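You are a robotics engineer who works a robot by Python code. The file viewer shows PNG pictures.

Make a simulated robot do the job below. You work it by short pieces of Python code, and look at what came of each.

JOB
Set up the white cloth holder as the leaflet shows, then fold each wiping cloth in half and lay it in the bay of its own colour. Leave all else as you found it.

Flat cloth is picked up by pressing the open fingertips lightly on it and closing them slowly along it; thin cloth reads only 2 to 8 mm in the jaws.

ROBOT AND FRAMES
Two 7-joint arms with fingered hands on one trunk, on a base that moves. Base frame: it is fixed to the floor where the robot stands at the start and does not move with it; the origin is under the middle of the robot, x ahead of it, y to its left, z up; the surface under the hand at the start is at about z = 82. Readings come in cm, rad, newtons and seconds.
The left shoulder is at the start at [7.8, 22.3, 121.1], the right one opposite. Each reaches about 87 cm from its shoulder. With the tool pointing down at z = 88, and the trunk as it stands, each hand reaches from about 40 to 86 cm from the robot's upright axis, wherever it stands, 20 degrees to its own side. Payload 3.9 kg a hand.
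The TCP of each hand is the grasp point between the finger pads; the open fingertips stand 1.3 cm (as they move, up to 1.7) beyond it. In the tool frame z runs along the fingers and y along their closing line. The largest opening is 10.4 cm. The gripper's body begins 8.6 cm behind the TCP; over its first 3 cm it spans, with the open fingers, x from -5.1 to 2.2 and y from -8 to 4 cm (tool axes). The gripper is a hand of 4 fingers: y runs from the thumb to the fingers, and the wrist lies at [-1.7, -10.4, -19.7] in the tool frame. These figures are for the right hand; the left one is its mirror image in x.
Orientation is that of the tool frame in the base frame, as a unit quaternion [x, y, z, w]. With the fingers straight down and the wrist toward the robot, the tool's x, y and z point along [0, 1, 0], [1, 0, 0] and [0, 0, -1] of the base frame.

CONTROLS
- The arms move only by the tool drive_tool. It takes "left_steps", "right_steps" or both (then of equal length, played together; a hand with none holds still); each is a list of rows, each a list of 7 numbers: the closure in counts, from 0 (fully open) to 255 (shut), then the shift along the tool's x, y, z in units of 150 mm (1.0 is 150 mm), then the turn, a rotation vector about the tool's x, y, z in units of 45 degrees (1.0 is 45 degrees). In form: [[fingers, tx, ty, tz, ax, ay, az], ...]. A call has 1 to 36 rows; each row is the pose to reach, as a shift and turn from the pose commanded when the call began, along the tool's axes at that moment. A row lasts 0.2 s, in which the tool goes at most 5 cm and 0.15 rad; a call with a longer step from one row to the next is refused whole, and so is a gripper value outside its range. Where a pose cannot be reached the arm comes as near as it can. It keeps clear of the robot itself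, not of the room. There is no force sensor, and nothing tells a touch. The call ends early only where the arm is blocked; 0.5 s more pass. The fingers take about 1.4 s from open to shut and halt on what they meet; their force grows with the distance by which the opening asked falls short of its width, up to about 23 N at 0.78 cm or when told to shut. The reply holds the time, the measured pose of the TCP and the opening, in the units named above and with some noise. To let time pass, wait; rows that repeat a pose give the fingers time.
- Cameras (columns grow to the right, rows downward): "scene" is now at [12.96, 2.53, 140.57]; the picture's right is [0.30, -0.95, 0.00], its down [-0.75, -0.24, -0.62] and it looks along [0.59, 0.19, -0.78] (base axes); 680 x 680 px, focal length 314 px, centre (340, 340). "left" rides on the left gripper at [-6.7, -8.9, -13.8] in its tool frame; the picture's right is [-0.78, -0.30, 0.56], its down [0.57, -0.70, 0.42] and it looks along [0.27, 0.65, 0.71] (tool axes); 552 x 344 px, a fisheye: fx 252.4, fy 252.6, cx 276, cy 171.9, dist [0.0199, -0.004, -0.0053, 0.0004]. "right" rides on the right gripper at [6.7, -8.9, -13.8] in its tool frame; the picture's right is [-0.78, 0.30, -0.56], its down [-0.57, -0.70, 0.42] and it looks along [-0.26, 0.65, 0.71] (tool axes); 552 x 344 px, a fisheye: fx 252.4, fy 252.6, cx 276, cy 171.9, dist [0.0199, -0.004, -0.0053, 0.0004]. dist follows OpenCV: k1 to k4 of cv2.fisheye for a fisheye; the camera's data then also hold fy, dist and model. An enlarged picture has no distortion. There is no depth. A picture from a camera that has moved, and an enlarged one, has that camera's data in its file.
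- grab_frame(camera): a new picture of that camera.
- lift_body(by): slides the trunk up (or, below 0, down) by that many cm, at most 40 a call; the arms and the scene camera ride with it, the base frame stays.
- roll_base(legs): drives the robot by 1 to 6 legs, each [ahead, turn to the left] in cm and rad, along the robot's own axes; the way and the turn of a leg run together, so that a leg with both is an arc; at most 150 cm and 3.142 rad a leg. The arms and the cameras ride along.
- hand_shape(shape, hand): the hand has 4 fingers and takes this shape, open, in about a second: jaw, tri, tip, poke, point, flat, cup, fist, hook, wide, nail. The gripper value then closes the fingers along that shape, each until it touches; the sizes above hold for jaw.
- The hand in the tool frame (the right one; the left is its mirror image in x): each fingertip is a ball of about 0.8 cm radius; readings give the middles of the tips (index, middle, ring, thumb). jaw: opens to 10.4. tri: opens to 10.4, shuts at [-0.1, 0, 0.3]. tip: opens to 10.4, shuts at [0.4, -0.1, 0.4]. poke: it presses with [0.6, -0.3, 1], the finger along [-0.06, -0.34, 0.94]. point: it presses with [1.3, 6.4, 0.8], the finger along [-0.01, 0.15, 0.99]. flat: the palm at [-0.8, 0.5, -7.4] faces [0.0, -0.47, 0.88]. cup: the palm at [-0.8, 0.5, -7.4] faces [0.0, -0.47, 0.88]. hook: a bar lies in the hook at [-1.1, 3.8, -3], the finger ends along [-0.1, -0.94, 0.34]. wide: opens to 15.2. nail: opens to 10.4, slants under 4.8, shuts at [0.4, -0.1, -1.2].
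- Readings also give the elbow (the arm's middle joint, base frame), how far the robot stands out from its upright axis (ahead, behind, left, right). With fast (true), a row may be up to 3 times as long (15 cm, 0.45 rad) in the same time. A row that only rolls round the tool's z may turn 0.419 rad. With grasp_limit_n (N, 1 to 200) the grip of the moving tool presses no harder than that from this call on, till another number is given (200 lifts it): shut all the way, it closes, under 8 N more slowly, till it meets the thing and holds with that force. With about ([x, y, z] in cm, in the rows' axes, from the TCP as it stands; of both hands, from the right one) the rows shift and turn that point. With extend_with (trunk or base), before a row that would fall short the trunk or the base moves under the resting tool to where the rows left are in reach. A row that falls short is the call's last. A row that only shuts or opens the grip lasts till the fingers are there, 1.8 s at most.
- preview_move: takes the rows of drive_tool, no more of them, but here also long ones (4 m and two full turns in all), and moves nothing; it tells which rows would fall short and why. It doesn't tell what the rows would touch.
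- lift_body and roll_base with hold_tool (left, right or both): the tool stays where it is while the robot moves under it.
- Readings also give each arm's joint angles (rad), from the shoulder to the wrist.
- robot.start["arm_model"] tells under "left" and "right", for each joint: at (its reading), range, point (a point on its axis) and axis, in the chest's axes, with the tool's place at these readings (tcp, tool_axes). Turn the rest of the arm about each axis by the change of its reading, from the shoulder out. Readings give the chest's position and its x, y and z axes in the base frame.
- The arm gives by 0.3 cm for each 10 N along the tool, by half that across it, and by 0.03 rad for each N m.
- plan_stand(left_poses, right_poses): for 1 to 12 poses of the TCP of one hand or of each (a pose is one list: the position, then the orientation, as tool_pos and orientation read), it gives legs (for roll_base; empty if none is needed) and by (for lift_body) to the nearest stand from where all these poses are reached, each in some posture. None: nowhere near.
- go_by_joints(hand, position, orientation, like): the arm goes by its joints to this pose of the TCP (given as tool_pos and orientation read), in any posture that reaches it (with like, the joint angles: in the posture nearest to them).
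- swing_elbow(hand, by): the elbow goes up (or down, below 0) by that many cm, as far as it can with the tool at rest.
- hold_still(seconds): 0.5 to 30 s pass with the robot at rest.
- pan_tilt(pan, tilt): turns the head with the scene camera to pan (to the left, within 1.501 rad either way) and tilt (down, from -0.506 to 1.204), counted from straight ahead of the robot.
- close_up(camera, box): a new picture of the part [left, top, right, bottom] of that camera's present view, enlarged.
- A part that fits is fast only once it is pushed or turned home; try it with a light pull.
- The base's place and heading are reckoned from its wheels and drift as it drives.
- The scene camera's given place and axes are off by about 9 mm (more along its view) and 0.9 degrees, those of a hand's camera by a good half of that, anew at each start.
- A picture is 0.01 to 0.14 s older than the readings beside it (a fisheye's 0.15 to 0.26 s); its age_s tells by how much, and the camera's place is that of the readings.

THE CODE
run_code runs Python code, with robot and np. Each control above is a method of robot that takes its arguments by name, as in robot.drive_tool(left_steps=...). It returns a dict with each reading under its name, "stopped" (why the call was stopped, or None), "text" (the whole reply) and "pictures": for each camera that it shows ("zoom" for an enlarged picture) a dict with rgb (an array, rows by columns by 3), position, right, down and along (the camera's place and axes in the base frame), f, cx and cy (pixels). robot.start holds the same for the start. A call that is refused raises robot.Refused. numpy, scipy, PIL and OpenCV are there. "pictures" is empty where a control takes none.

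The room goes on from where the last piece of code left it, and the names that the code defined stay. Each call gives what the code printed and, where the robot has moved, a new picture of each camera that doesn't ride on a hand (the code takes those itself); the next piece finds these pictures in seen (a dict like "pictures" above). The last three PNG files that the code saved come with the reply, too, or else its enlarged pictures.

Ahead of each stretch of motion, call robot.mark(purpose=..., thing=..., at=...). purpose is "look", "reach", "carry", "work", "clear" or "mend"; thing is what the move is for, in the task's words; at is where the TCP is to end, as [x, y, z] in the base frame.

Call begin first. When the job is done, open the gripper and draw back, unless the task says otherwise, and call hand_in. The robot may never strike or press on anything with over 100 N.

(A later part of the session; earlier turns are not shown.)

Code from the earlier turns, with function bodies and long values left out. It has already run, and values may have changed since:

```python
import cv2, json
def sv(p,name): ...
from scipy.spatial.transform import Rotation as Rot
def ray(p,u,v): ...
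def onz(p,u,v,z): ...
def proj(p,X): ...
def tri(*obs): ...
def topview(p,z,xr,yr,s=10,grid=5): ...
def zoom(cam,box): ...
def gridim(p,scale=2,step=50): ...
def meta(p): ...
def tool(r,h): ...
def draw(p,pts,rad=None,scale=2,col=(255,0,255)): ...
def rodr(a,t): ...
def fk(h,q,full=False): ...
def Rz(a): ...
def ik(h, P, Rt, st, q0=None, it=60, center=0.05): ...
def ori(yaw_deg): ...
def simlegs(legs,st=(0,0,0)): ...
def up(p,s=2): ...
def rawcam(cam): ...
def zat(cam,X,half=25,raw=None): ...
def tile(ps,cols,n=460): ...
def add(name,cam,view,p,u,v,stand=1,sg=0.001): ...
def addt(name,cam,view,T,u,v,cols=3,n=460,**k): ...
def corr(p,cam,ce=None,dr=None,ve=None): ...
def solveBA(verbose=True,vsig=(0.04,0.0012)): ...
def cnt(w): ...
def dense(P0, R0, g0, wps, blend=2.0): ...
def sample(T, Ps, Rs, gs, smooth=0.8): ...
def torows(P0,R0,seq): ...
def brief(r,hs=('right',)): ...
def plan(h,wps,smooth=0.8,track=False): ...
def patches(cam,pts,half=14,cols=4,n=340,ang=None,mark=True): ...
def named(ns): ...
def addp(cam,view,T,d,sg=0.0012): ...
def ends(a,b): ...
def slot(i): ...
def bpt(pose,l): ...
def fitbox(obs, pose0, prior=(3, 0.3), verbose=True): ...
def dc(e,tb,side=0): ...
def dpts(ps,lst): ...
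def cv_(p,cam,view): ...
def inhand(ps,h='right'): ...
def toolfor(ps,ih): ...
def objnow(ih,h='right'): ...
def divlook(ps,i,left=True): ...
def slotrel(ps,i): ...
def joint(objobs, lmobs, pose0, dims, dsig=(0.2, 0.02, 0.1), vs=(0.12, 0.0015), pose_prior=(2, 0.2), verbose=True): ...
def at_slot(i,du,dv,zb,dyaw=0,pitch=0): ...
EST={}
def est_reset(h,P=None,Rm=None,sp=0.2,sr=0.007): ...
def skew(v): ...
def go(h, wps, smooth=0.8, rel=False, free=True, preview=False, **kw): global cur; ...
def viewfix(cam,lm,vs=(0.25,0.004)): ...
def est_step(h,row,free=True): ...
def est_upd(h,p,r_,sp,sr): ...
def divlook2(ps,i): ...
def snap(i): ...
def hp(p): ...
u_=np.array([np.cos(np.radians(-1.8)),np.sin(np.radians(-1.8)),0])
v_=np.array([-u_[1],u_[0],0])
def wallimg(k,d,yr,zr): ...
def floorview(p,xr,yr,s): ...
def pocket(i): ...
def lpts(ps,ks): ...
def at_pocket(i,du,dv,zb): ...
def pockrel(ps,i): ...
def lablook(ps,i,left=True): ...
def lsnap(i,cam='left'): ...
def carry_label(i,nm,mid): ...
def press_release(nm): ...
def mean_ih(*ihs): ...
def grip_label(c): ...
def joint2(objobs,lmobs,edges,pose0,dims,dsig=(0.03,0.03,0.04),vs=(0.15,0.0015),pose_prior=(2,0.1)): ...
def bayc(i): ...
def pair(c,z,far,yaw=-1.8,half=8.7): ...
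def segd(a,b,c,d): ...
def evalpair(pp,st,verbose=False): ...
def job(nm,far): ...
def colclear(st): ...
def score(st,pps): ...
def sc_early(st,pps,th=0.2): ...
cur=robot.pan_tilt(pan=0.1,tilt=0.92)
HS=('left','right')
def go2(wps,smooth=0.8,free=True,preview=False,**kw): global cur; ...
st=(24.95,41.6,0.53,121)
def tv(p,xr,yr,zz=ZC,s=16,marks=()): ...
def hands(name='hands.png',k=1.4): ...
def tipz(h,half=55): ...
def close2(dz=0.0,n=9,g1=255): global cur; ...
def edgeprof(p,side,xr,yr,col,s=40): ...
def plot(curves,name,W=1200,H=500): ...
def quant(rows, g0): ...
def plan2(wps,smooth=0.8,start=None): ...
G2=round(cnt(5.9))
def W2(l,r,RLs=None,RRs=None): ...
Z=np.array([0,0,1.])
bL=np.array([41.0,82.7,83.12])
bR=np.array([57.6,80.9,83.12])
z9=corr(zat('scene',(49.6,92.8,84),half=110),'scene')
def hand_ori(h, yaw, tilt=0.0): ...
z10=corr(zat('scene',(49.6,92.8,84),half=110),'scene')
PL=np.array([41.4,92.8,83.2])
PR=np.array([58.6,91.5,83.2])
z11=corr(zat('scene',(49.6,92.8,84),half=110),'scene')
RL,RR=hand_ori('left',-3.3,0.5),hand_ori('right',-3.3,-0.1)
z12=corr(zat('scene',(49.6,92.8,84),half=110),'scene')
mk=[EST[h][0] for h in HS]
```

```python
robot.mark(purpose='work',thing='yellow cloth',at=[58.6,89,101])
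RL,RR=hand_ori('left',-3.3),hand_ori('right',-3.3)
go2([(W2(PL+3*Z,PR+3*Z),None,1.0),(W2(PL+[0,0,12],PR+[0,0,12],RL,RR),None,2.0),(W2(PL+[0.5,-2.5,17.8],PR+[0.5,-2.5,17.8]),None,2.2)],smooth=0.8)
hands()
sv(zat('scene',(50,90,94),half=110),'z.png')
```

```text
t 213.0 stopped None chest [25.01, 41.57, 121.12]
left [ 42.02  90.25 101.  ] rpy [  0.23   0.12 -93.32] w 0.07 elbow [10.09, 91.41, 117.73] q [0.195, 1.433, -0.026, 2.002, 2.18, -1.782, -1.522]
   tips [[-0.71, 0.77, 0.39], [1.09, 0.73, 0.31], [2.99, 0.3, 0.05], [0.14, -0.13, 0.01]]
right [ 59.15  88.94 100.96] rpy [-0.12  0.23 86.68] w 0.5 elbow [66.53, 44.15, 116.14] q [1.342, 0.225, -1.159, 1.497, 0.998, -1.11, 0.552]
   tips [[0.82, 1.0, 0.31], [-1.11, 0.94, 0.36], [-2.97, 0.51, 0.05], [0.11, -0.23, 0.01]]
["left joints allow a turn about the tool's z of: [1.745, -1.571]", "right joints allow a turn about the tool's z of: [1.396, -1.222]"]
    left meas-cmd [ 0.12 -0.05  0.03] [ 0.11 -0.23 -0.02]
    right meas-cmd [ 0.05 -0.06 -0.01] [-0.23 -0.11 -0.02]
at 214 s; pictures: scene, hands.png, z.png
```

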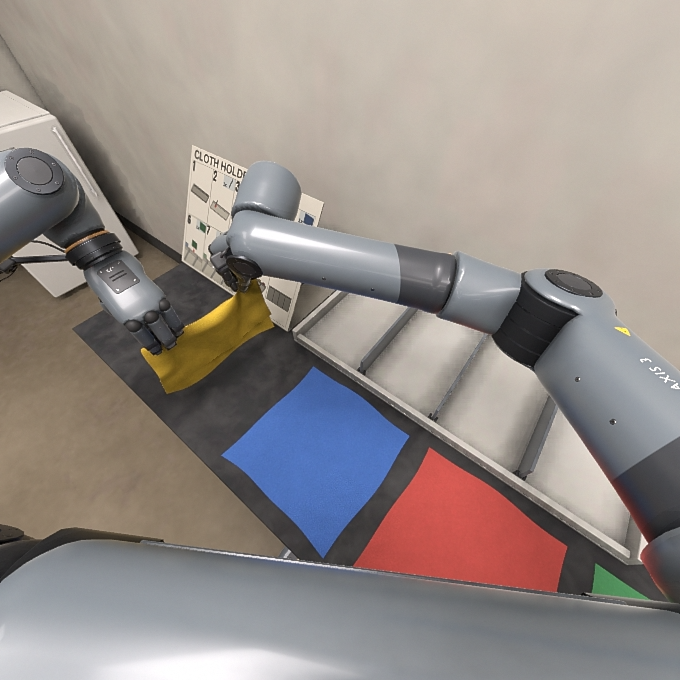

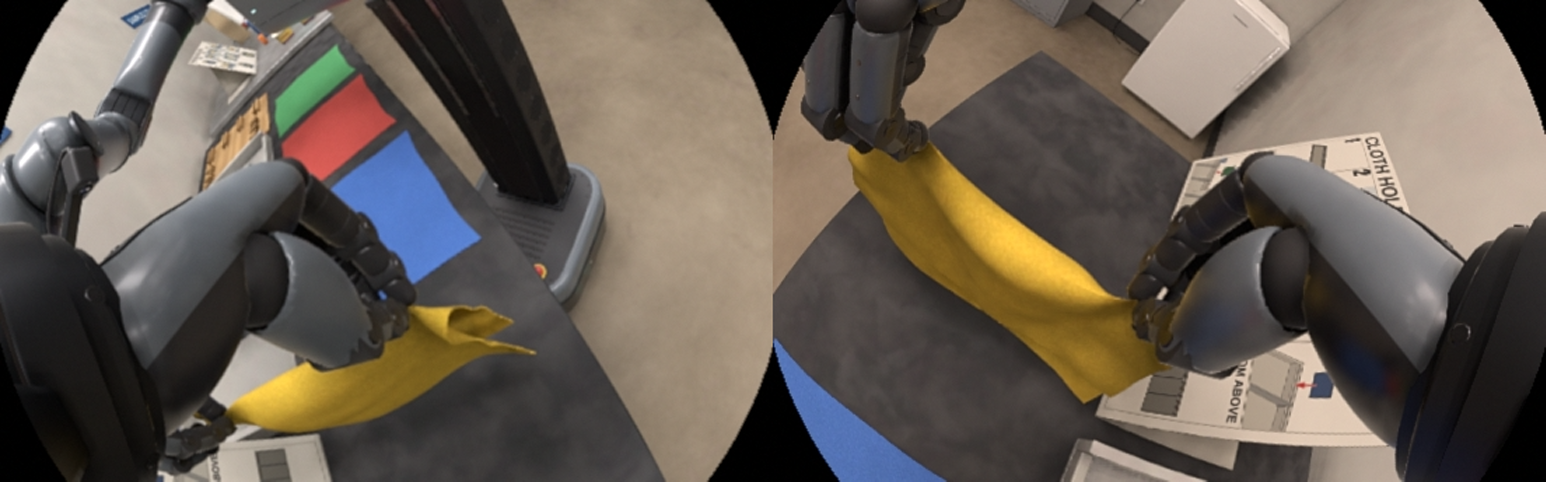

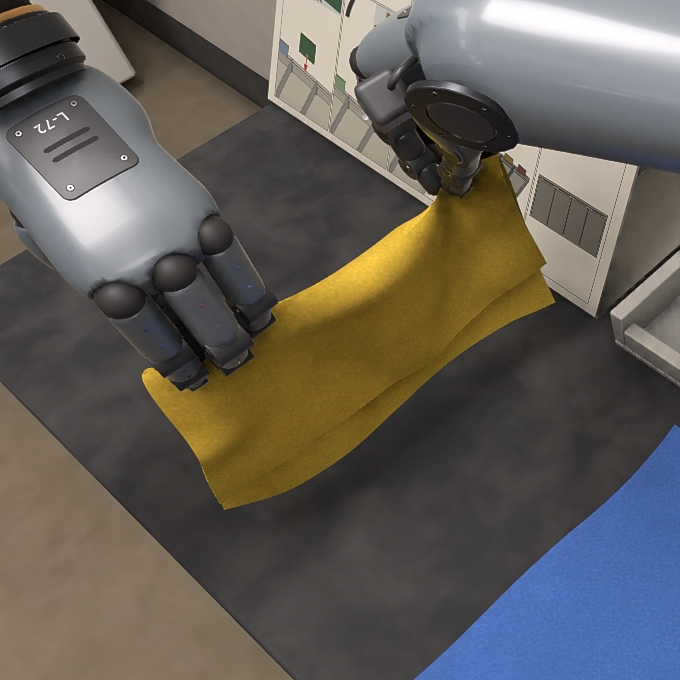

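```python
zs=zat('scene',(50,89,94),half=85); zl=zat('left',(39,90,93),half=75); zr=zat('right',(54,89,93),half=150)
sv(zs,'a.png'); sv(np.hstack([zl['rgb'],zr['rgb']]),'b.png')
```

```text
at 215 s; pictures: a.png, b.png
```

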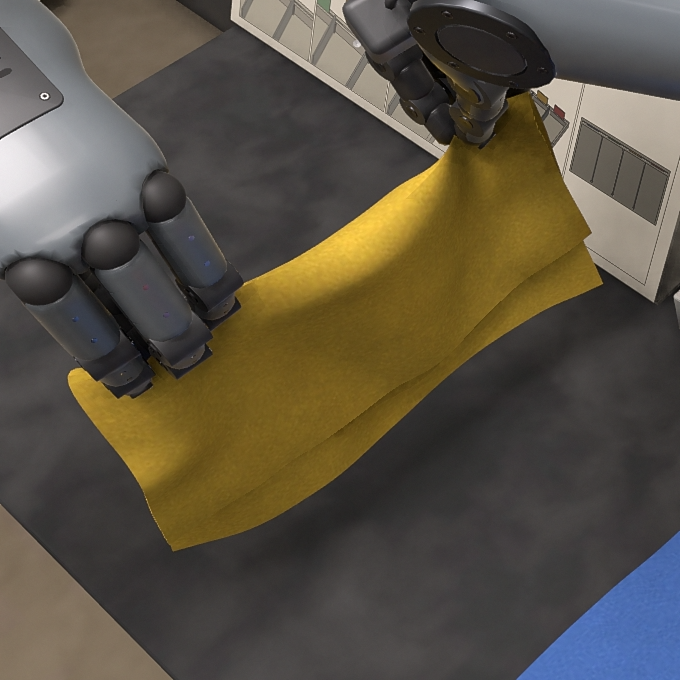

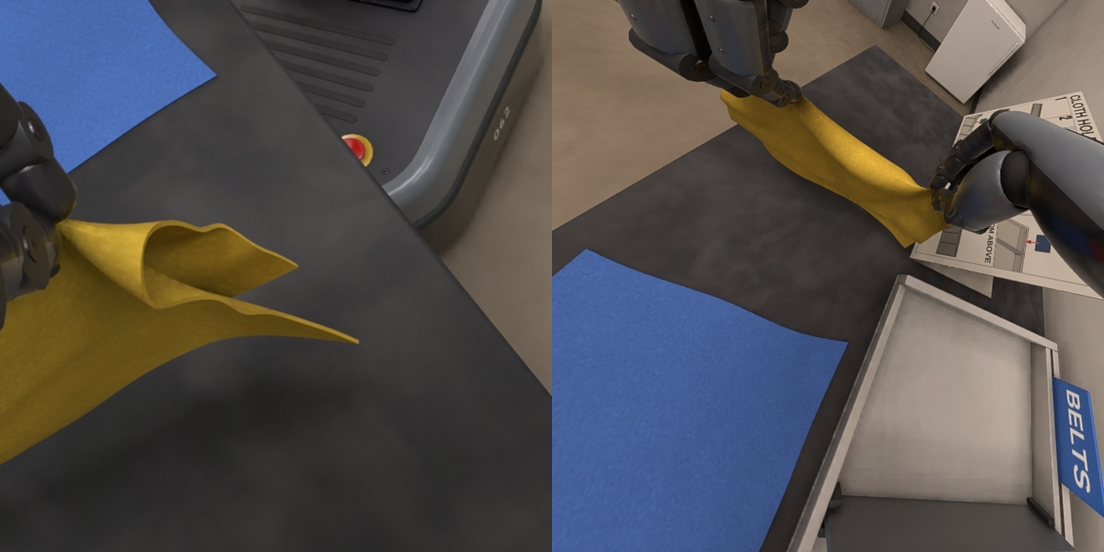

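```python
cs,cl,cr=corr(zs,'scene'),corr(zl,'left'),corr(zr,'right')
print('near back',tri((cs,173,550),(cl,358,342)))
print('far front',tri((cs,591,233),(cr,355,247)))
def ony(p,u,v,y):
    o,d=ray(p,u,v); return o+d*(y-o[1])/d[1]
for y in (88,88.5,89,89.5): print(y,'far front',ony(cs,591,233,y),'far back',ony(cs,602,284,y),'far top',ony(cs,528,95,y),'mid top',ony(cs,330,237,y+0.7),'mid front',ony(cs,400,387,y+0.7),'mid back',ony(cs,410,415,y+.7))
for y in (88.5,89,89.5,90): print(y,'near front',ony(cl,297,266,y),proj(cs,ony(cl,297,266,y)))
print('near top',tri((cs,70,375),(cl,146,245)))
def sideview(p,c,d,ur,zr_,s=20):
    us=np.arange(ur[0],ur[1],1/s); zs_=np.arange(zr_[1],zr_[0],-1/s); ZZ,UU=np.meshgrid(zs_,us,indexing='ij')
    X=np.array([c[0],c[1],0])+UU[...,None]*d+ZZ[...,None]*Z
    uv=proj(p,X.reshape(-1,3)).reshape(*UU.shape,2).astype(np.float32); im=cv2.remap(p['rgb'],uv[...,0],uv[...,1],cv2.INTER_CUBIC)
    for z_ in np.arange(np.ceil(zr_[0]/2)*2,zr_[1],2):
        r=int((zr_[1]-z_)*s); ov=im.copy(); cv2.line(ov,(0,r),(im.shape[1],r),(0,255,255),1); im=cv2.addWeighted(im,.7,ov,.3,0); cv2.putText(im,'%g'%z_,(0,r-2),0,0.4,(255,0,255),1)
    for u in np.arange(np.ceil(ur[0]/5)*5,ur[1],5):
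        c_=int((u-ur[0])*s); ov=im.copy(); cv2.line(ov,(c_,0),(c_,im.shape[0]),(0,255,255),1); im=cv2.addWeighted(im,.7,ov,.3,0); cv2.putText(im,'%g'%u,(c_,10),0,0.4,(255,0,255),1)
    return im
def hangview(p):
    a,b=EST['left'][0],EST['right'][0]; a,b=(a,b) if a[0]<b[0] else (b,a); d=(b-a)*[1,1,0]; d/=np.linalg.norm(d); c=(a+b)/2
    return sideview(p,c,d,(-16,16),(c[2]-18,c[2]+3))
sv(np.hstack([hangview(cs),hangview(corr(rawcam('left'),'left'))]),'a.png')
```

```text
near back (array([38.32, 92.36, 86.35]), [0.01, 0.01])
far front (array([60.85, 85.06, 93.47]), [0.48, 0.48])
88 far front [63.54 88.   89.5 ] far back [63.42 88.   85.19] far top [ 61.95  88.   100.71] mid top [ 50.68  88.7  100.4 ] mid front [50.45 88.7  89.26] mid back [50.25 88.7  86.94]
88.5 far front [63.91 88.5  88.83] far back [63.79 88.5  84.47] far top [ 62.29  88.5  100.19] mid top [50.88 89.2  99.88] mid front [50.64 89.2  88.6 ] mid back [50.44 89.2  86.26]
89 far front [64.27 89.   88.16] far back [64.15 89.   83.74] far top [62.64 89.   99.67] mid top [51.08 89.7  99.36] mid front [50.84 89.7  87.94] mid back [50.64 89.7  85.57]
89.5 far front [64.64 89.5  87.5 ] far back [64.52 89.5  83.02] far top [62.99 89.5  99.15] mid top [51.27 90.2  98.85] mid front [51.03 90.2  87.29] mid back [50.83 90.2  84.88]
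88.5 near front [38.67 88.5  84.73] [[242.51 603.05]]
89 near front [38.54 89.   86.09] [[222.45 587.01]]
89.5 near front [38.41 89.5  87.46] [[201.72 570.44]]
90 near front [38.28 90.   88.82] [[180.28 553.31]]
near top (array([39.79, 91.78, 99.78]), [0.07, 0.07])
at 215 s; pictures: a.png
```

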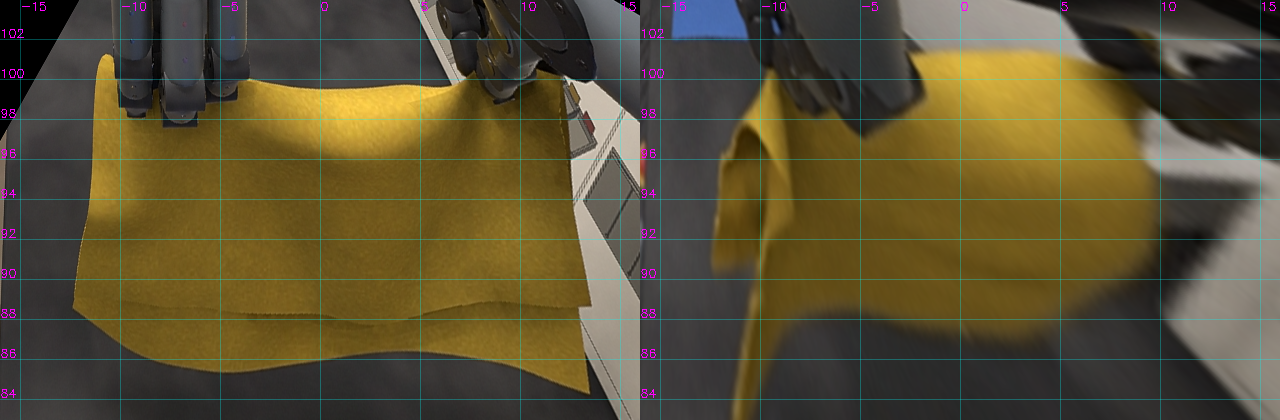

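```python
def hold_info():
    a,b=EST['left'][0],EST['right'][0]; far='right' if b[0]>a[0] else 'left'; d=(b-a) if far=='right' else (a-b)
    ly=np.degrees(np.arctan2(d[1],d[0])); 
    return dict(far=far,D=np.hypot(d[0],d[1]),ly=ly,R={h:Rz(-np.radians(ly))@EST[h][1] for h in HS})
def hp(H,c,yaw=-1.8,tilt=0.0,extra=0.0):
    Ry=Rz(np.radians(yaw)); d=Ry[:,0]; Rt=Rot.from_rotvec(d*np.radians(tilt)).as_matrix()
    return {h:(np.array(c,float)+d*(H['D']+extra)/2*(1 if h==H['far'] else -1),Rt@Ry@H['R'][h]) for h in HS}
def inbay(H,i,s,z,tilt=0,sg=1,du=0.0,extra=0.0,dyaw=0):
    # s: distance from the divider where the free edges go; sg=+1: the hands travel toward +y
    c=np.array(bayc(i),float)+du*u_+sg*(s-8.2)*v_; c[2]=z
    return hp(H,c,-1.8+dyaw,sg*tilt,extra)
H=hold_info(); print(H['far'],H['D'],H['ly'],bayc(3),u_,v_)
du=-0.55
carry=[(hp(H,[57,75,105.5],-3.5),None,3.6),(hp(H,[75,46,105.5],-2),None,4.0),(inbay(H,3,3.5,104.5,du=du),None,2.6),(inbay(H,3,2.2,100.0,du=du),None,1.5)]
seq=go2(carry,smooth=1.3,preview=True)
for k in range(0,len(seq['left']),3): print(k,seq['left'][k][0],seq['right'][k][0],'%.2f'%evalpair({h:seq[h][k][:2] for h in HS},st))
for a in [(1.0,97.3,0),(5.6,91.5,6),(9.2,88,12),(12.5,84.8,17)]:
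    print(a); print(evalpair(inbay(H,3,*a,du=du),st,True))
go2(carry+[(inbay(H,3,*a,du=du),None,3) for a in [(1.0,97.3,0),(9.2,88,12),(12.5,84.8,17)]],preview=True);
```

```text
right 17.235624956309884 -4.295768639877499 [79.78 39.68 82.36] [ 1.   -0.03  0.  ] [0.03 1.   0.  ]
27 every row is in reach
left fingertips at the last pose, as now bent (base frame): [[69.7, 33.1, 99.7], [71.5, 33.2, 99.8], [73.4, 33.6, 100.1], [70.5, 34.1, 100.1]]
right fingertips at the last pose, as now bent (base frame): [[86.9, 34.4, 99.7], [88.8, 34.3, 99.6], [90.7, 33.9, 100.0], [87.6, 33.2, 100.0]]
0 [ 41.93  90.25 100.99] [ 59.12  88.96 100.97] 0.34
3 [ 43.73  86.16 102.24] [ 60.92  84.94 102.23] 0.37
6 [ 47.85  77.02 104.84] [ 65.06  75.95 104.84] 0.26
9 [ 53.46  67.31 105.5 ] [ 70.67  66.38 105.5 ] 0.23
12 [ 59.54  57.43 105.5 ] [ 76.75  56.66 105.5 ] 0.34
15 [ 65.34  47.78 105.45] [ 82.56  47.15 105.45] 0.44
18 [ 68.66  40.15 104.94] [ 85.89  39.59 104.94] 0.55
21 [ 70.38  35.08 103.11] [ 87.6   34.53 103.11] 0.49
24 [ 70.43  34.03 100.2 ] [ 87.66  33.49 100.2 ] 0.45
(1.0, 97.3, 0)
     left [ 1.4   0.   -1.18  1.44  1.61 -1.1  -0.52] err 0.00 mg 0.40 el [ 49.5   70.19 115.93] body 23.6 dd 24.5
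     right [ 0.03  1.21  0.15  1.87  1.72 -1.37 -0.77] err 0.00 mg 0.64 el [ 59.06   4.22 111.32] body 40.0 dd 24.5
0.40416074086693676
(5.6, 91.5, 6)
     left [ 1.28  0.03 -1.23  1.45  1.49 -1.16 -0.56] err 0.00 mg 0.43 el [ 48.27  71.52 112.8 ] body 24.6 dd 24.7
     right [ 0.07  0.99  0.07  1.82  1.57 -1.31 -0.82] err 0.00 mg 0.69 el [ 58.59   7.42 105.57] body 39.5 dd 24.7
0.434548252130418
(9.2, 88, 12)
     left [ 1.24  0.05 -1.28  1.44  1.42 -1.2  -0.58] err 0.00 mg 0.46 el [ 47.69  72.22 111.78] body 25.2 dd 24.8
     right [ 0.1   0.84  0.04  1.76  1.52 -1.26 -0.91] err 0.00 mg 0.74 el [ 57.92  10.21 102.15] body 39.3 dd 24.8
0.4563178138781292
(12.5, 84.8, 17)
     left [ 1.2   0.07 -1.32  1.42  1.35 -1.23 -0.61] err 0.00 mg 0.47 el [ 47.06  72.72 110.64] body 25.9 dd 24.7
     right [ 0.13  0.72  0.01  1.67  1.5  -1.21 -1.  ] err 0.00 mg 0.80 el [57.47 12.84 99.89] body 39.1 dd 24.7
0.47159118824495483
31 every row is in reach
left fingertips at the last pose, as now bent (base frame): [[70.0, 43.6, 84.3], [71.8, 43.6, 84.4], [73.7, 43.9, 84.8], [70.8, 44.4, 84.9]]
right fingertips at the last pose, as now bent (base frame): [[87.2, 44.8, 84.8], [89.1, 44.7, 84.7], [91.0, 44.2, 85.0], [87.9, 43.5, 84.8]]
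at 215 s; pictures: scene
```

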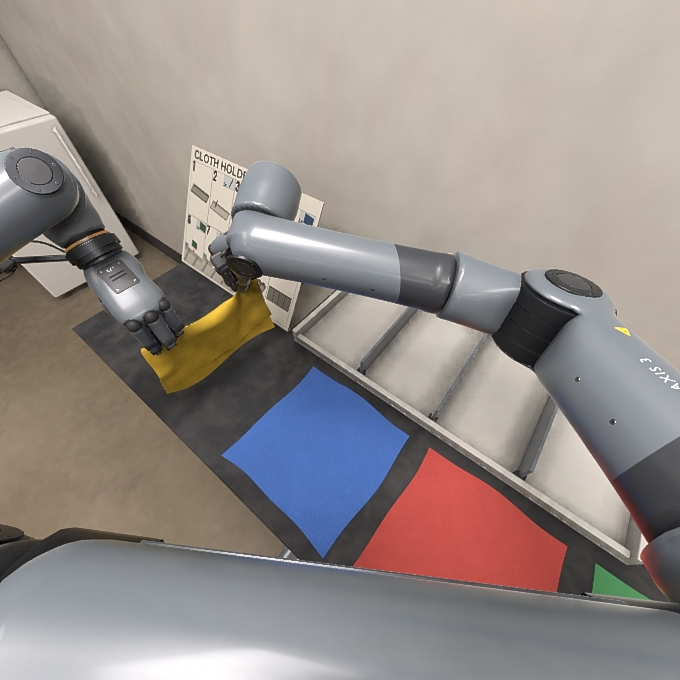

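```python
robot.mark(purpose='carry',thing='yellow cloth',at=list(map(float,inbay(H,3,12.5,84.8,17,du=du)['right'][0])))
go2(carry,smooth=1.3)
hands()
sv(zat('scene',(79,36,90),half=100),'z.png')
```

```text
t 220.2 stopped None chest [25.02, 41.48, 121.15]
left [ 70.47  33.88 100.03] rpy [ -0.11  -0.   -90.92] w 0.07 elbow [48.94, 70.57, 114.61] q [1.335, 0.002, -1.066, 1.482, 1.541, -1.232, -0.506]
   tips [[-0.71, 0.77, 0.39], [1.09, 0.73, 0.31], [2.99, 0.3, 0.05], [0.14, -0.13, 0.01]]
right [87.73 33.46 99.96] rpy [-0.    0.46 89.2 ] w 0.5 elbow [60.53, 3.62, 126.26] q [0.307, 1.749, -0.372, 1.862, 2.213, -0.995, -0.888]
   tips [[0.82, 1.0, 0.31], [-1.11, 0.94, 0.36], [-2.97, 0.51, 0.05], [0.11, -0.23, 0.01]]
["left joints allow a turn about the tool's z of: [0.524, -1.92]", "right joints allow a turn about the tool's z of: [0.698, -2.618]"]
    left meas-cmd [ 0.04 -0.09  0.03] [-0.03  0.15 -0.11]
    right meas-cmd [ 0.08  0.03 -0.04] [-0.44  0.01  0.  ]
at 220 s; pictures: scene, hands.png, z.png
```

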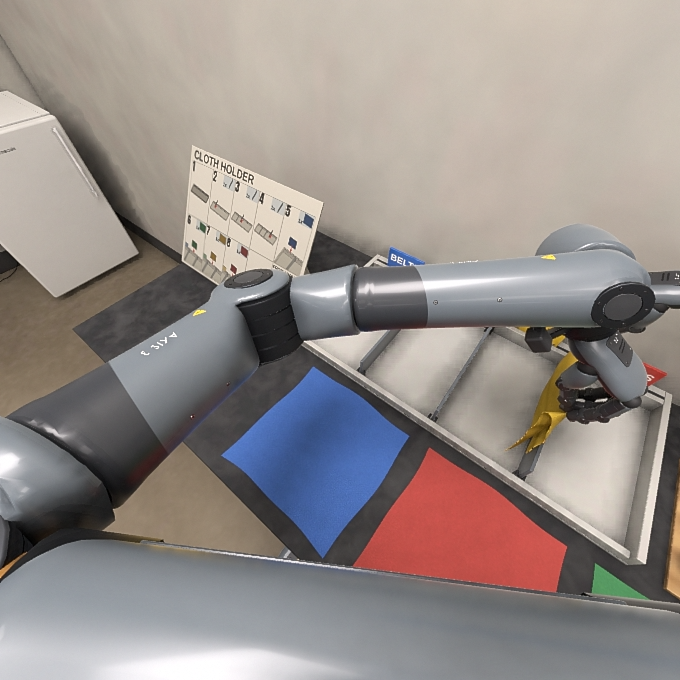

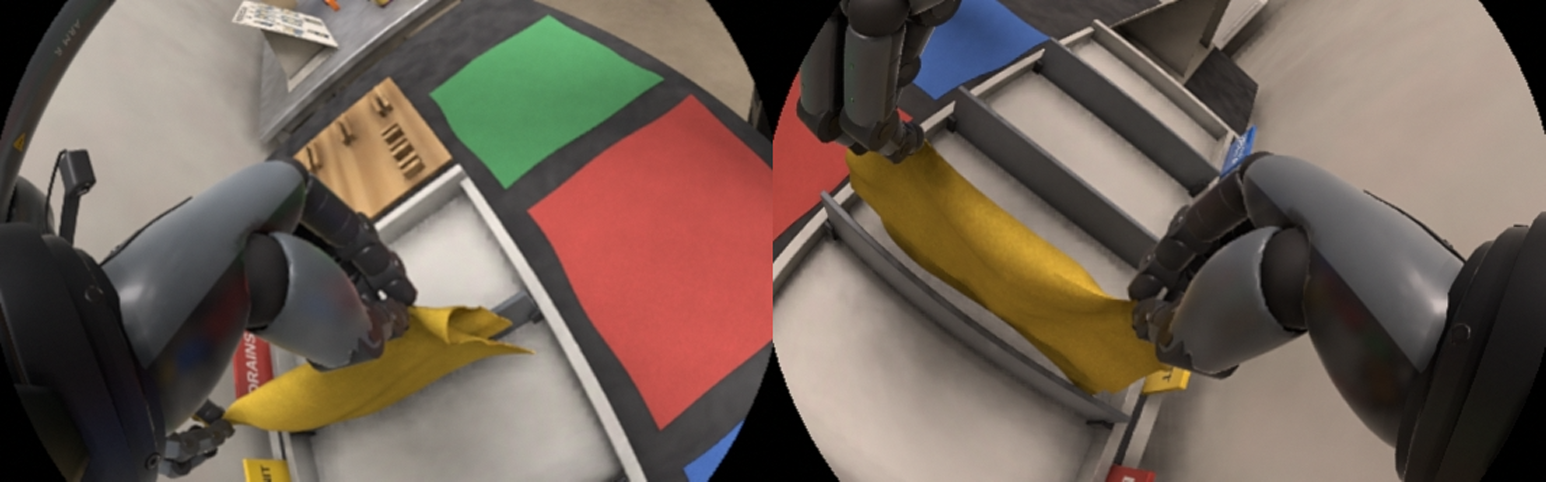

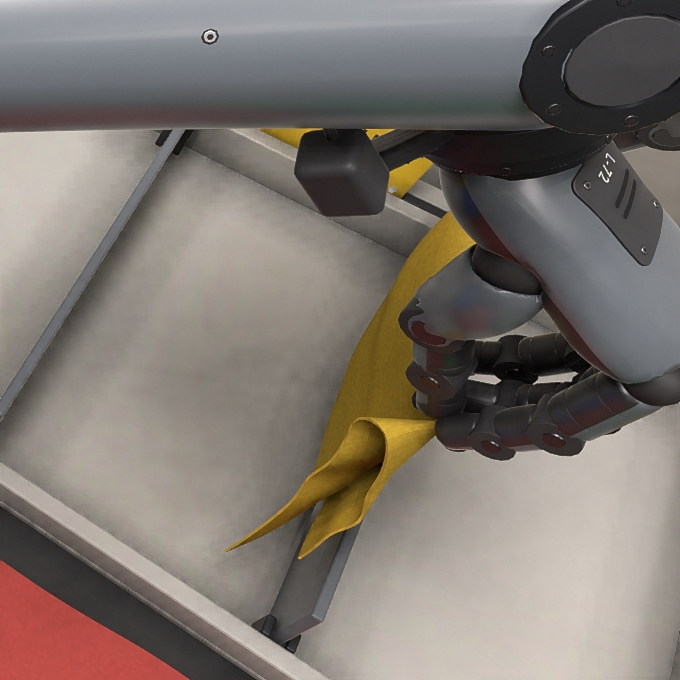

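```python
zs=corr(zat('scene',(70,34,95),half=100),'scene'); zl=zat('left',(67,34,92),half=75)
PLh=EST['left'][0]
im=sideview(zs,PLh+[-0.5,0,0],-v_,(-10,10),(96,114),s=30)
sv(im,'a.png'); sv(np.hstack([cv2.resize(zs['rgb'],(680,680)),cv2.resize(zl['rgb'],(680,680))]),'b.png')
def bayco(i,X): 
    d=np.array(X)-bayc(i); return np.array([d@u_,d@v_+8.2,X[2]])
z0=corr(zat('scene',(79,36,90),half=100),'scene')
A_=tri((z0,225,551),(corr(zl,'left'),358,342)); B_=tri((z0,300,558),(corr(zl,'left'),297,266))
print(A_,bayco(3,A_[0])); print(B_,bayco(3,B_[0])); print(bayco(3,PLh))
```

```text
(array([65.97, 36.38, 86.71]), [0.41, 0.41]) [-13.7    4.46  86.71]
(array([66.06, 34.17, 89.57]), [0.54, 0.54]) [-13.54   2.26  89.57]
[ -9.17   2.18 100.  ]
at 220 s; pictures: a.png, b.png
```

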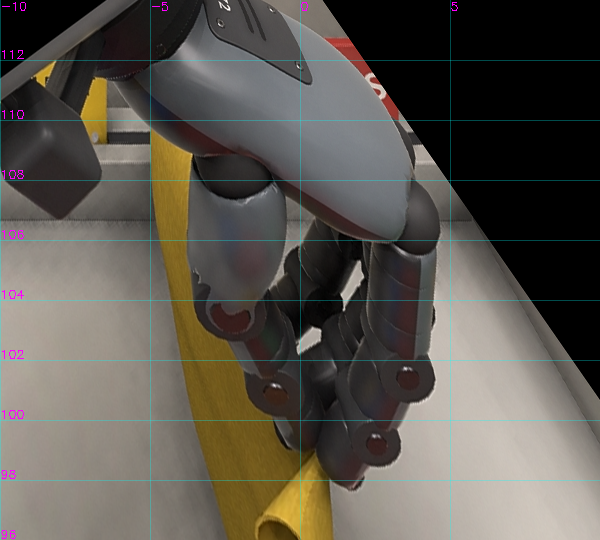

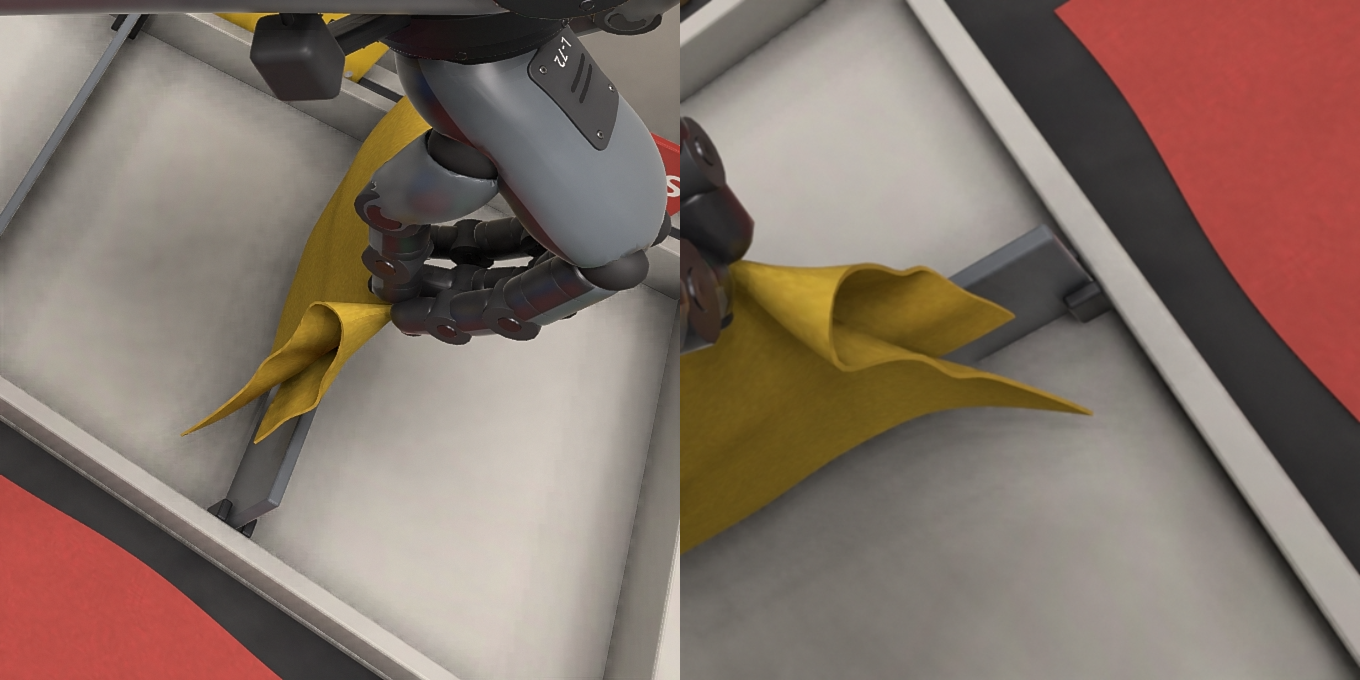

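```python
lay=[(0.6,97.3,0),(1.5,94.9,2),(5.2,91.5,9),(8.8,88,16)]
go2([(inbay(H,3,*a,du=du),None,1.3) for a in lay],smooth=0.8)
hands()
sv(zat('scene',(76,38,86),half=90),'z.png')
```

```text
t 224.0 stopped None chest [25.01, 41.43, 120.99]
left [70.66 40.55 88.01] rpy [  0.34  16.1  -90.88] w 0.06 elbow [48.67, 71.23, 114.21] q [1.344, 0.035, -1.36, 1.417, 1.468, -1.178, -0.534]
   tips [[-0.71, 0.77, 0.39], [1.09, 0.73, 0.31], [2.99, 0.3, 0.05], [0.14, -0.13, 0.01]]
right [87.81 39.97 88.1 ] rpy [ -0.44 -16.1   89.02] w 0.48 elbow [62.26, 5.21, 115.58] q [0.251, 1.393, -0.466, 1.724, 2.206, -0.784, -1.15]
   tips [[0.82, 1.0, 0.31], [-1.11, 0.94, 0.36], [-2.97, 0.51, 0.05], [0.11, -0.23, 0.01]]
["left joints allow a turn about the tool's z of: [0.524, -2.094]", "right joints allow a turn about the tool's z of: [0.349, -2.443]"]
    left meas-cmd [ 0.03 -0.02  0.01] [ 0.08 -0.02 -0.12]
    right meas-cmd [-0.05 -0.06  0.1 ] [ 0.12 -0.14 -0.25]
at 224 s; pictures: scene, hands.png, z.png
```

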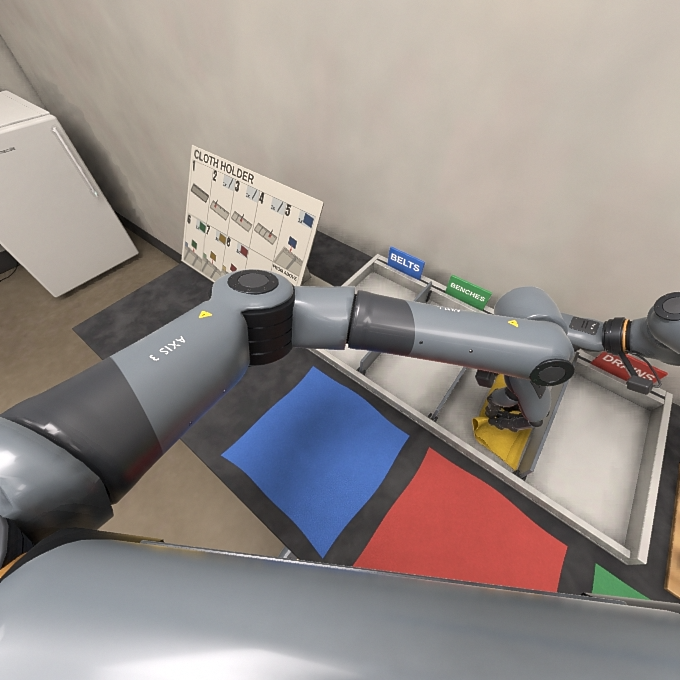

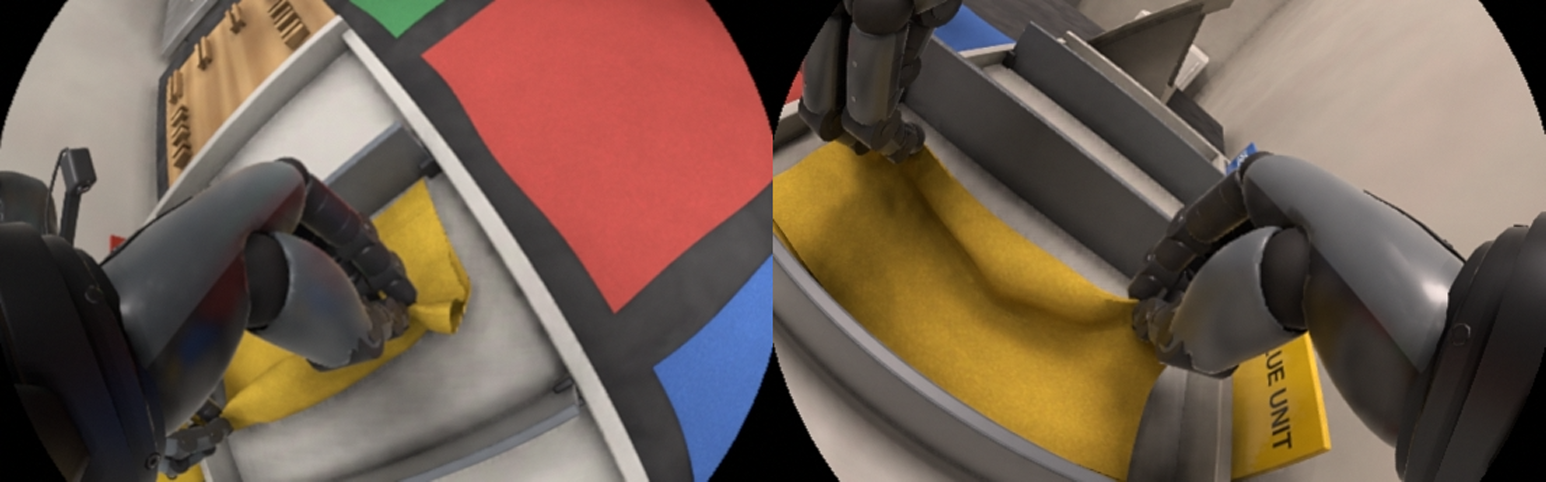

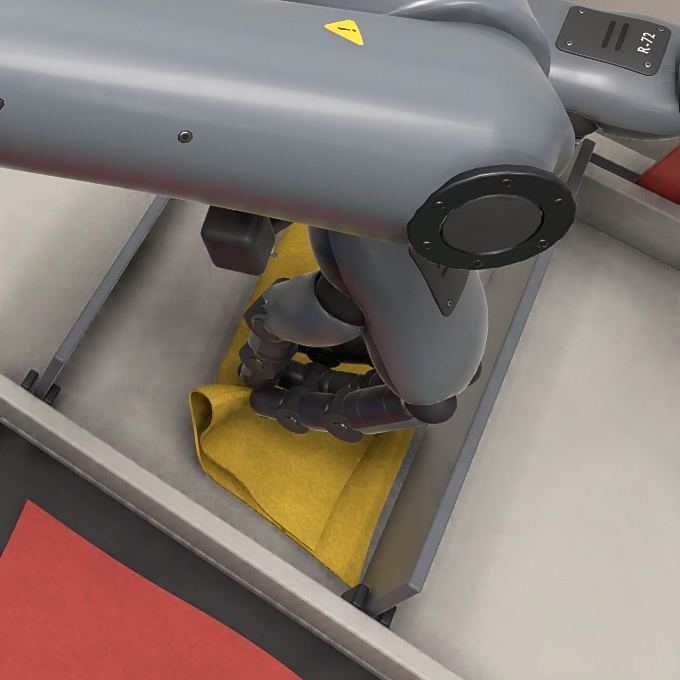

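```python
go2([(inbay(H,3,11.0,86.9,21,du=du,dyaw=-0.8),None,1.1),(inbay(H,3,12.6,86.1,25,du=du,dyaw=-1.8),None,0.9)],smooth=0.6)
sv(np.hstack([zat('right',tool(cur,'right')[0]+[0,2,0],half=90)['rgb'],zat('right',tool(cur,'left')[0]+[4,-3,-2],half=90)['rgb']]),'a.png')
sv(zat('scene',(76,40,86),half=80),'z.png')
```

```text
t 225.8 stopped None chest [25.01, 41.42, 121.0]
left [70.63 44.66 86.13] rpy [  0.32  24.85 -92.28] w 0.07 elbow [48.98, 71.53, 114.87] q [1.368, 0.049, -1.428, 1.405, 1.431, -1.241, -0.548]
   tips [[-0.71, 0.77, 0.39], [1.09, 0.73, 0.31], [2.99, 0.3, 0.05], [0.14, -0.13, 0.01]]
right [87.89 43.37 86.05] rpy [ -0.48 -25.19  87.41] w 0.42 elbow [61.73, 6.35, 111.51] q [0.209, 1.237, -0.414, 1.653, 2.258, -0.744, -1.278]
   tips [[0.82, 1.0, 0.31], [-1.11, 0.94, 0.36], [-2.97, 0.51, 0.05], [0.11, -0.23, 0.01]]
["left joints allow a turn about the tool's z of: [0.524, -2.094]", "right joints allow a turn about the tool's z of: [0.524, -2.443]"]
    left meas-cmd [-0.14  0.02  0.03] [-0.16  0.17  0.3 ]
    right meas-cmd [-0.08 -0.19 -0.05] [ 0.21 -0.01 -0.09]
at 226 s; pictures: scene, a.png, z.png
```

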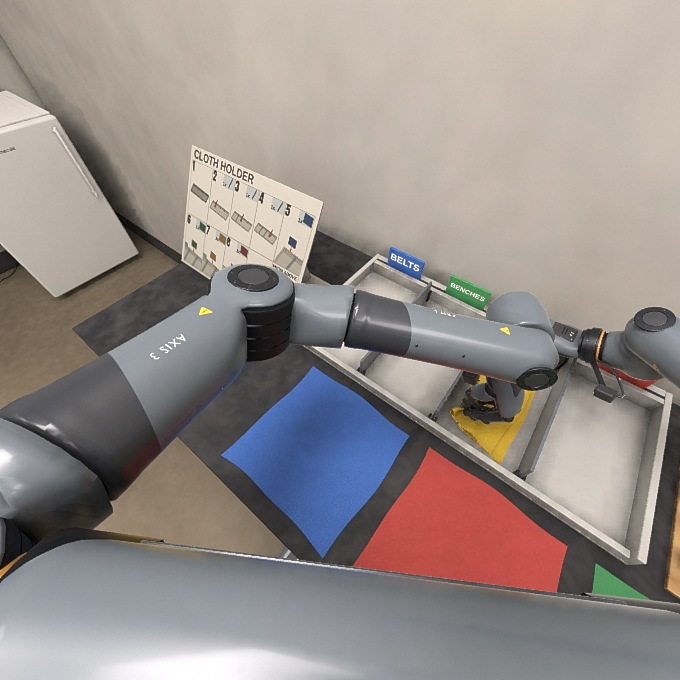

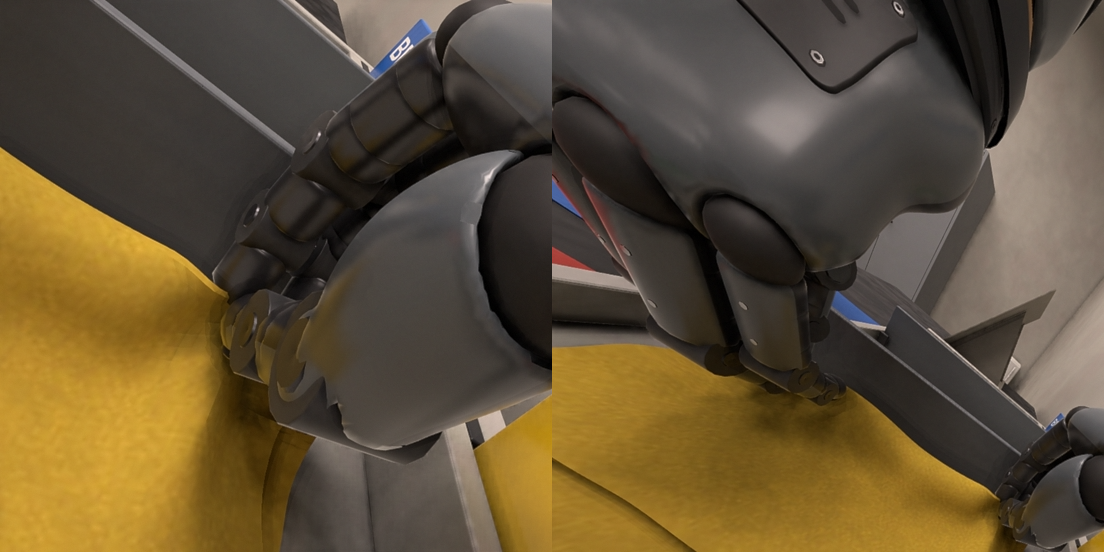

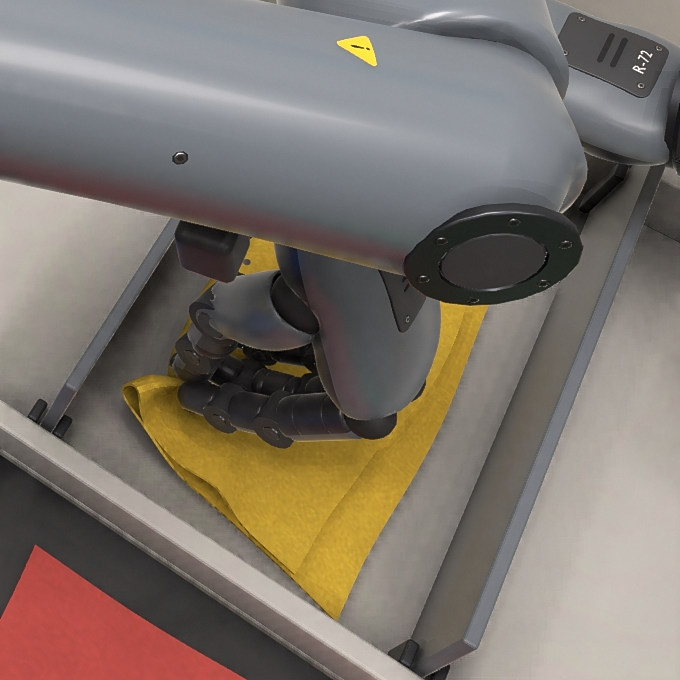

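```python
robot.mark(purpose='clear',thing='yellow cloth',at=list(map(float,inbay(H,3,9.5,90,10,du=du)['right'][0])))
GO=round(cnt(1.6))
close2(n=1,g1=GO)
zA=zat('scene',(76,40,86),half=80)
go2([(inbay(H,3,12.0,88.5,23,du=du,dyaw=-1.5),None,1.2),(inbay(H,3,8.5,90,8,du=du),None,1.6)],smooth=0.6)
zB=zat('scene',(76,40,86),half=80)
sv(np.hstack([zA['rgb'],zB['rgb']]),'z.png')
hands()
def bayview(i,cams=('scene','left','right'),zz=82.8,s=18):
    c=bayc(i); out=[]
    for cam in cams:
        p=corr(zat('scene',(c[0],c[1],84),half=105) if cam=='scene' else rawcam(cam),cam)
        us=np.arange(17,-17,-1/s); ss=np.arange(19.4,-3,-1/s); UU,SS=np.meshgrid(us,ss,indexing='ij')
        X=np.array([c[0],c[1],zz])+UU[...,None]*u_+(SS-8.2)[...,None]*v_
        uv=proj(p,X.reshape(-1,3)).reshape(*UU.shape,2).astype(np.float32); im=cv2.remap(p['rgb'],uv[...,0],uv[...,1],cv2.INTER_CUBIC); ov=im.copy()
        for u in range(-15,16,5): cv2.line(ov,(0,int((17-u)*s)),(im.shape[1],int((17-u)*s)),(0,255,255),1)
        for t in range(0,17,2): cv2.line(ov,(int((19.4-t)*s),0),(int((19.4-t)*s),im.shape[0]),(0,255,255),1)
        im=cv2.addWeighted(im,.75,ov,.25,0)
        for u in range(-15,16,5): cv2.putText(im,str(u),(0,int((17-u)*s)),0,0.4,(255,0,255),1)
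        for t in range(0,17,2): cv2.putText(im,str(t),(int((19.4-t)*s),10),0,0.4,(255,0,255),1)
        out.append(im)
    return np.hstack(out)
sv(bayview(3),'bay.png')
```

```text
t 226.9 stopped None chest [25.0, 41.43, 120.99]
left [70.62 44.66 86.13] rpy [  0.32  24.85 -92.28] w 1.45 elbow [48.98, 71.53, 114.87] q [1.367, 0.049, -1.428, 1.405, 1.431, -1.241, -0.548]
   tips [[-0.82, 1.62, 0.37], [1.18, 1.6, 0.38], [3.11, 1.52, 0.15], [-0.05, -1.7, 0.24]]
right [87.89 43.38 86.07] rpy [ -0.5  -25.19  87.53] w 1.76 elbow [61.73, 6.35, 111.51] q [0.209, 1.237, -0.414, 1.653, 2.258, -0.744, -1.278]
   tips [[0.81, 1.59, 0.41], [-1.07, 1.64, 0.35], [-3.07, 1.56, 0.03], [0.02, -1.71, 0.21]]
["left joints allow a turn about the tool's z of: [0.524, -2.094]", "right joints allow a turn about the tool's z of: [0.524, -2.443]"]
    left meas-cmd [-0.13  0.02  0.02] [-0.14  0.14  0.28]
    right meas-cmd [-0.06 -0.15 -0.02] [ 0.2  -0.04  0.03]
t 228.7 stopped None chest [25.01, 41.43, 121.04]
left [70.66 40.07 90.07] rpy [  0.18   7.8  -90.68] w 1.48 elbow [48.1, 73.28, 113.55] q [1.302, 0.101, -1.288, 1.478, 1.529, -1.134, -0.585]
   tips [[-0.82, 1.62, 0.37], [1.18, 1.6, 0.38], [3.11, 1.52, 0.15], [-0.05, -1.7, 0.24]]
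right [87.74 39.79 90.1 ] rpy [-0.17 -8.03 89.09] w 1.68 elbow [63.06, 5.35, 118.36] q [0.351, 1.464, -0.543, 1.806, 2.049, -0.81, -0.929]
   tips [[0.81, 1.59, 0.41], [-1.07, 1.64, 0.35], [-3.07, 1.56, 0.03], [0.05, -1.68, 0.34]]
["left joints allow a turn about the tool's z of: [0.698, -2.269]", "right joints allow a turn about the tool's z of: [0.349, -2.618]"]
    left meas-cmd [ 0.04 -0.2   0.07] [-0.23 -0.01  0.12]
    right meas-cmd [-0.11  0.06  0.1 ] [ 0.04 -0.02 -0.11]
at 229 s; pictures: scene, z.png, hands.png, bay.png
```

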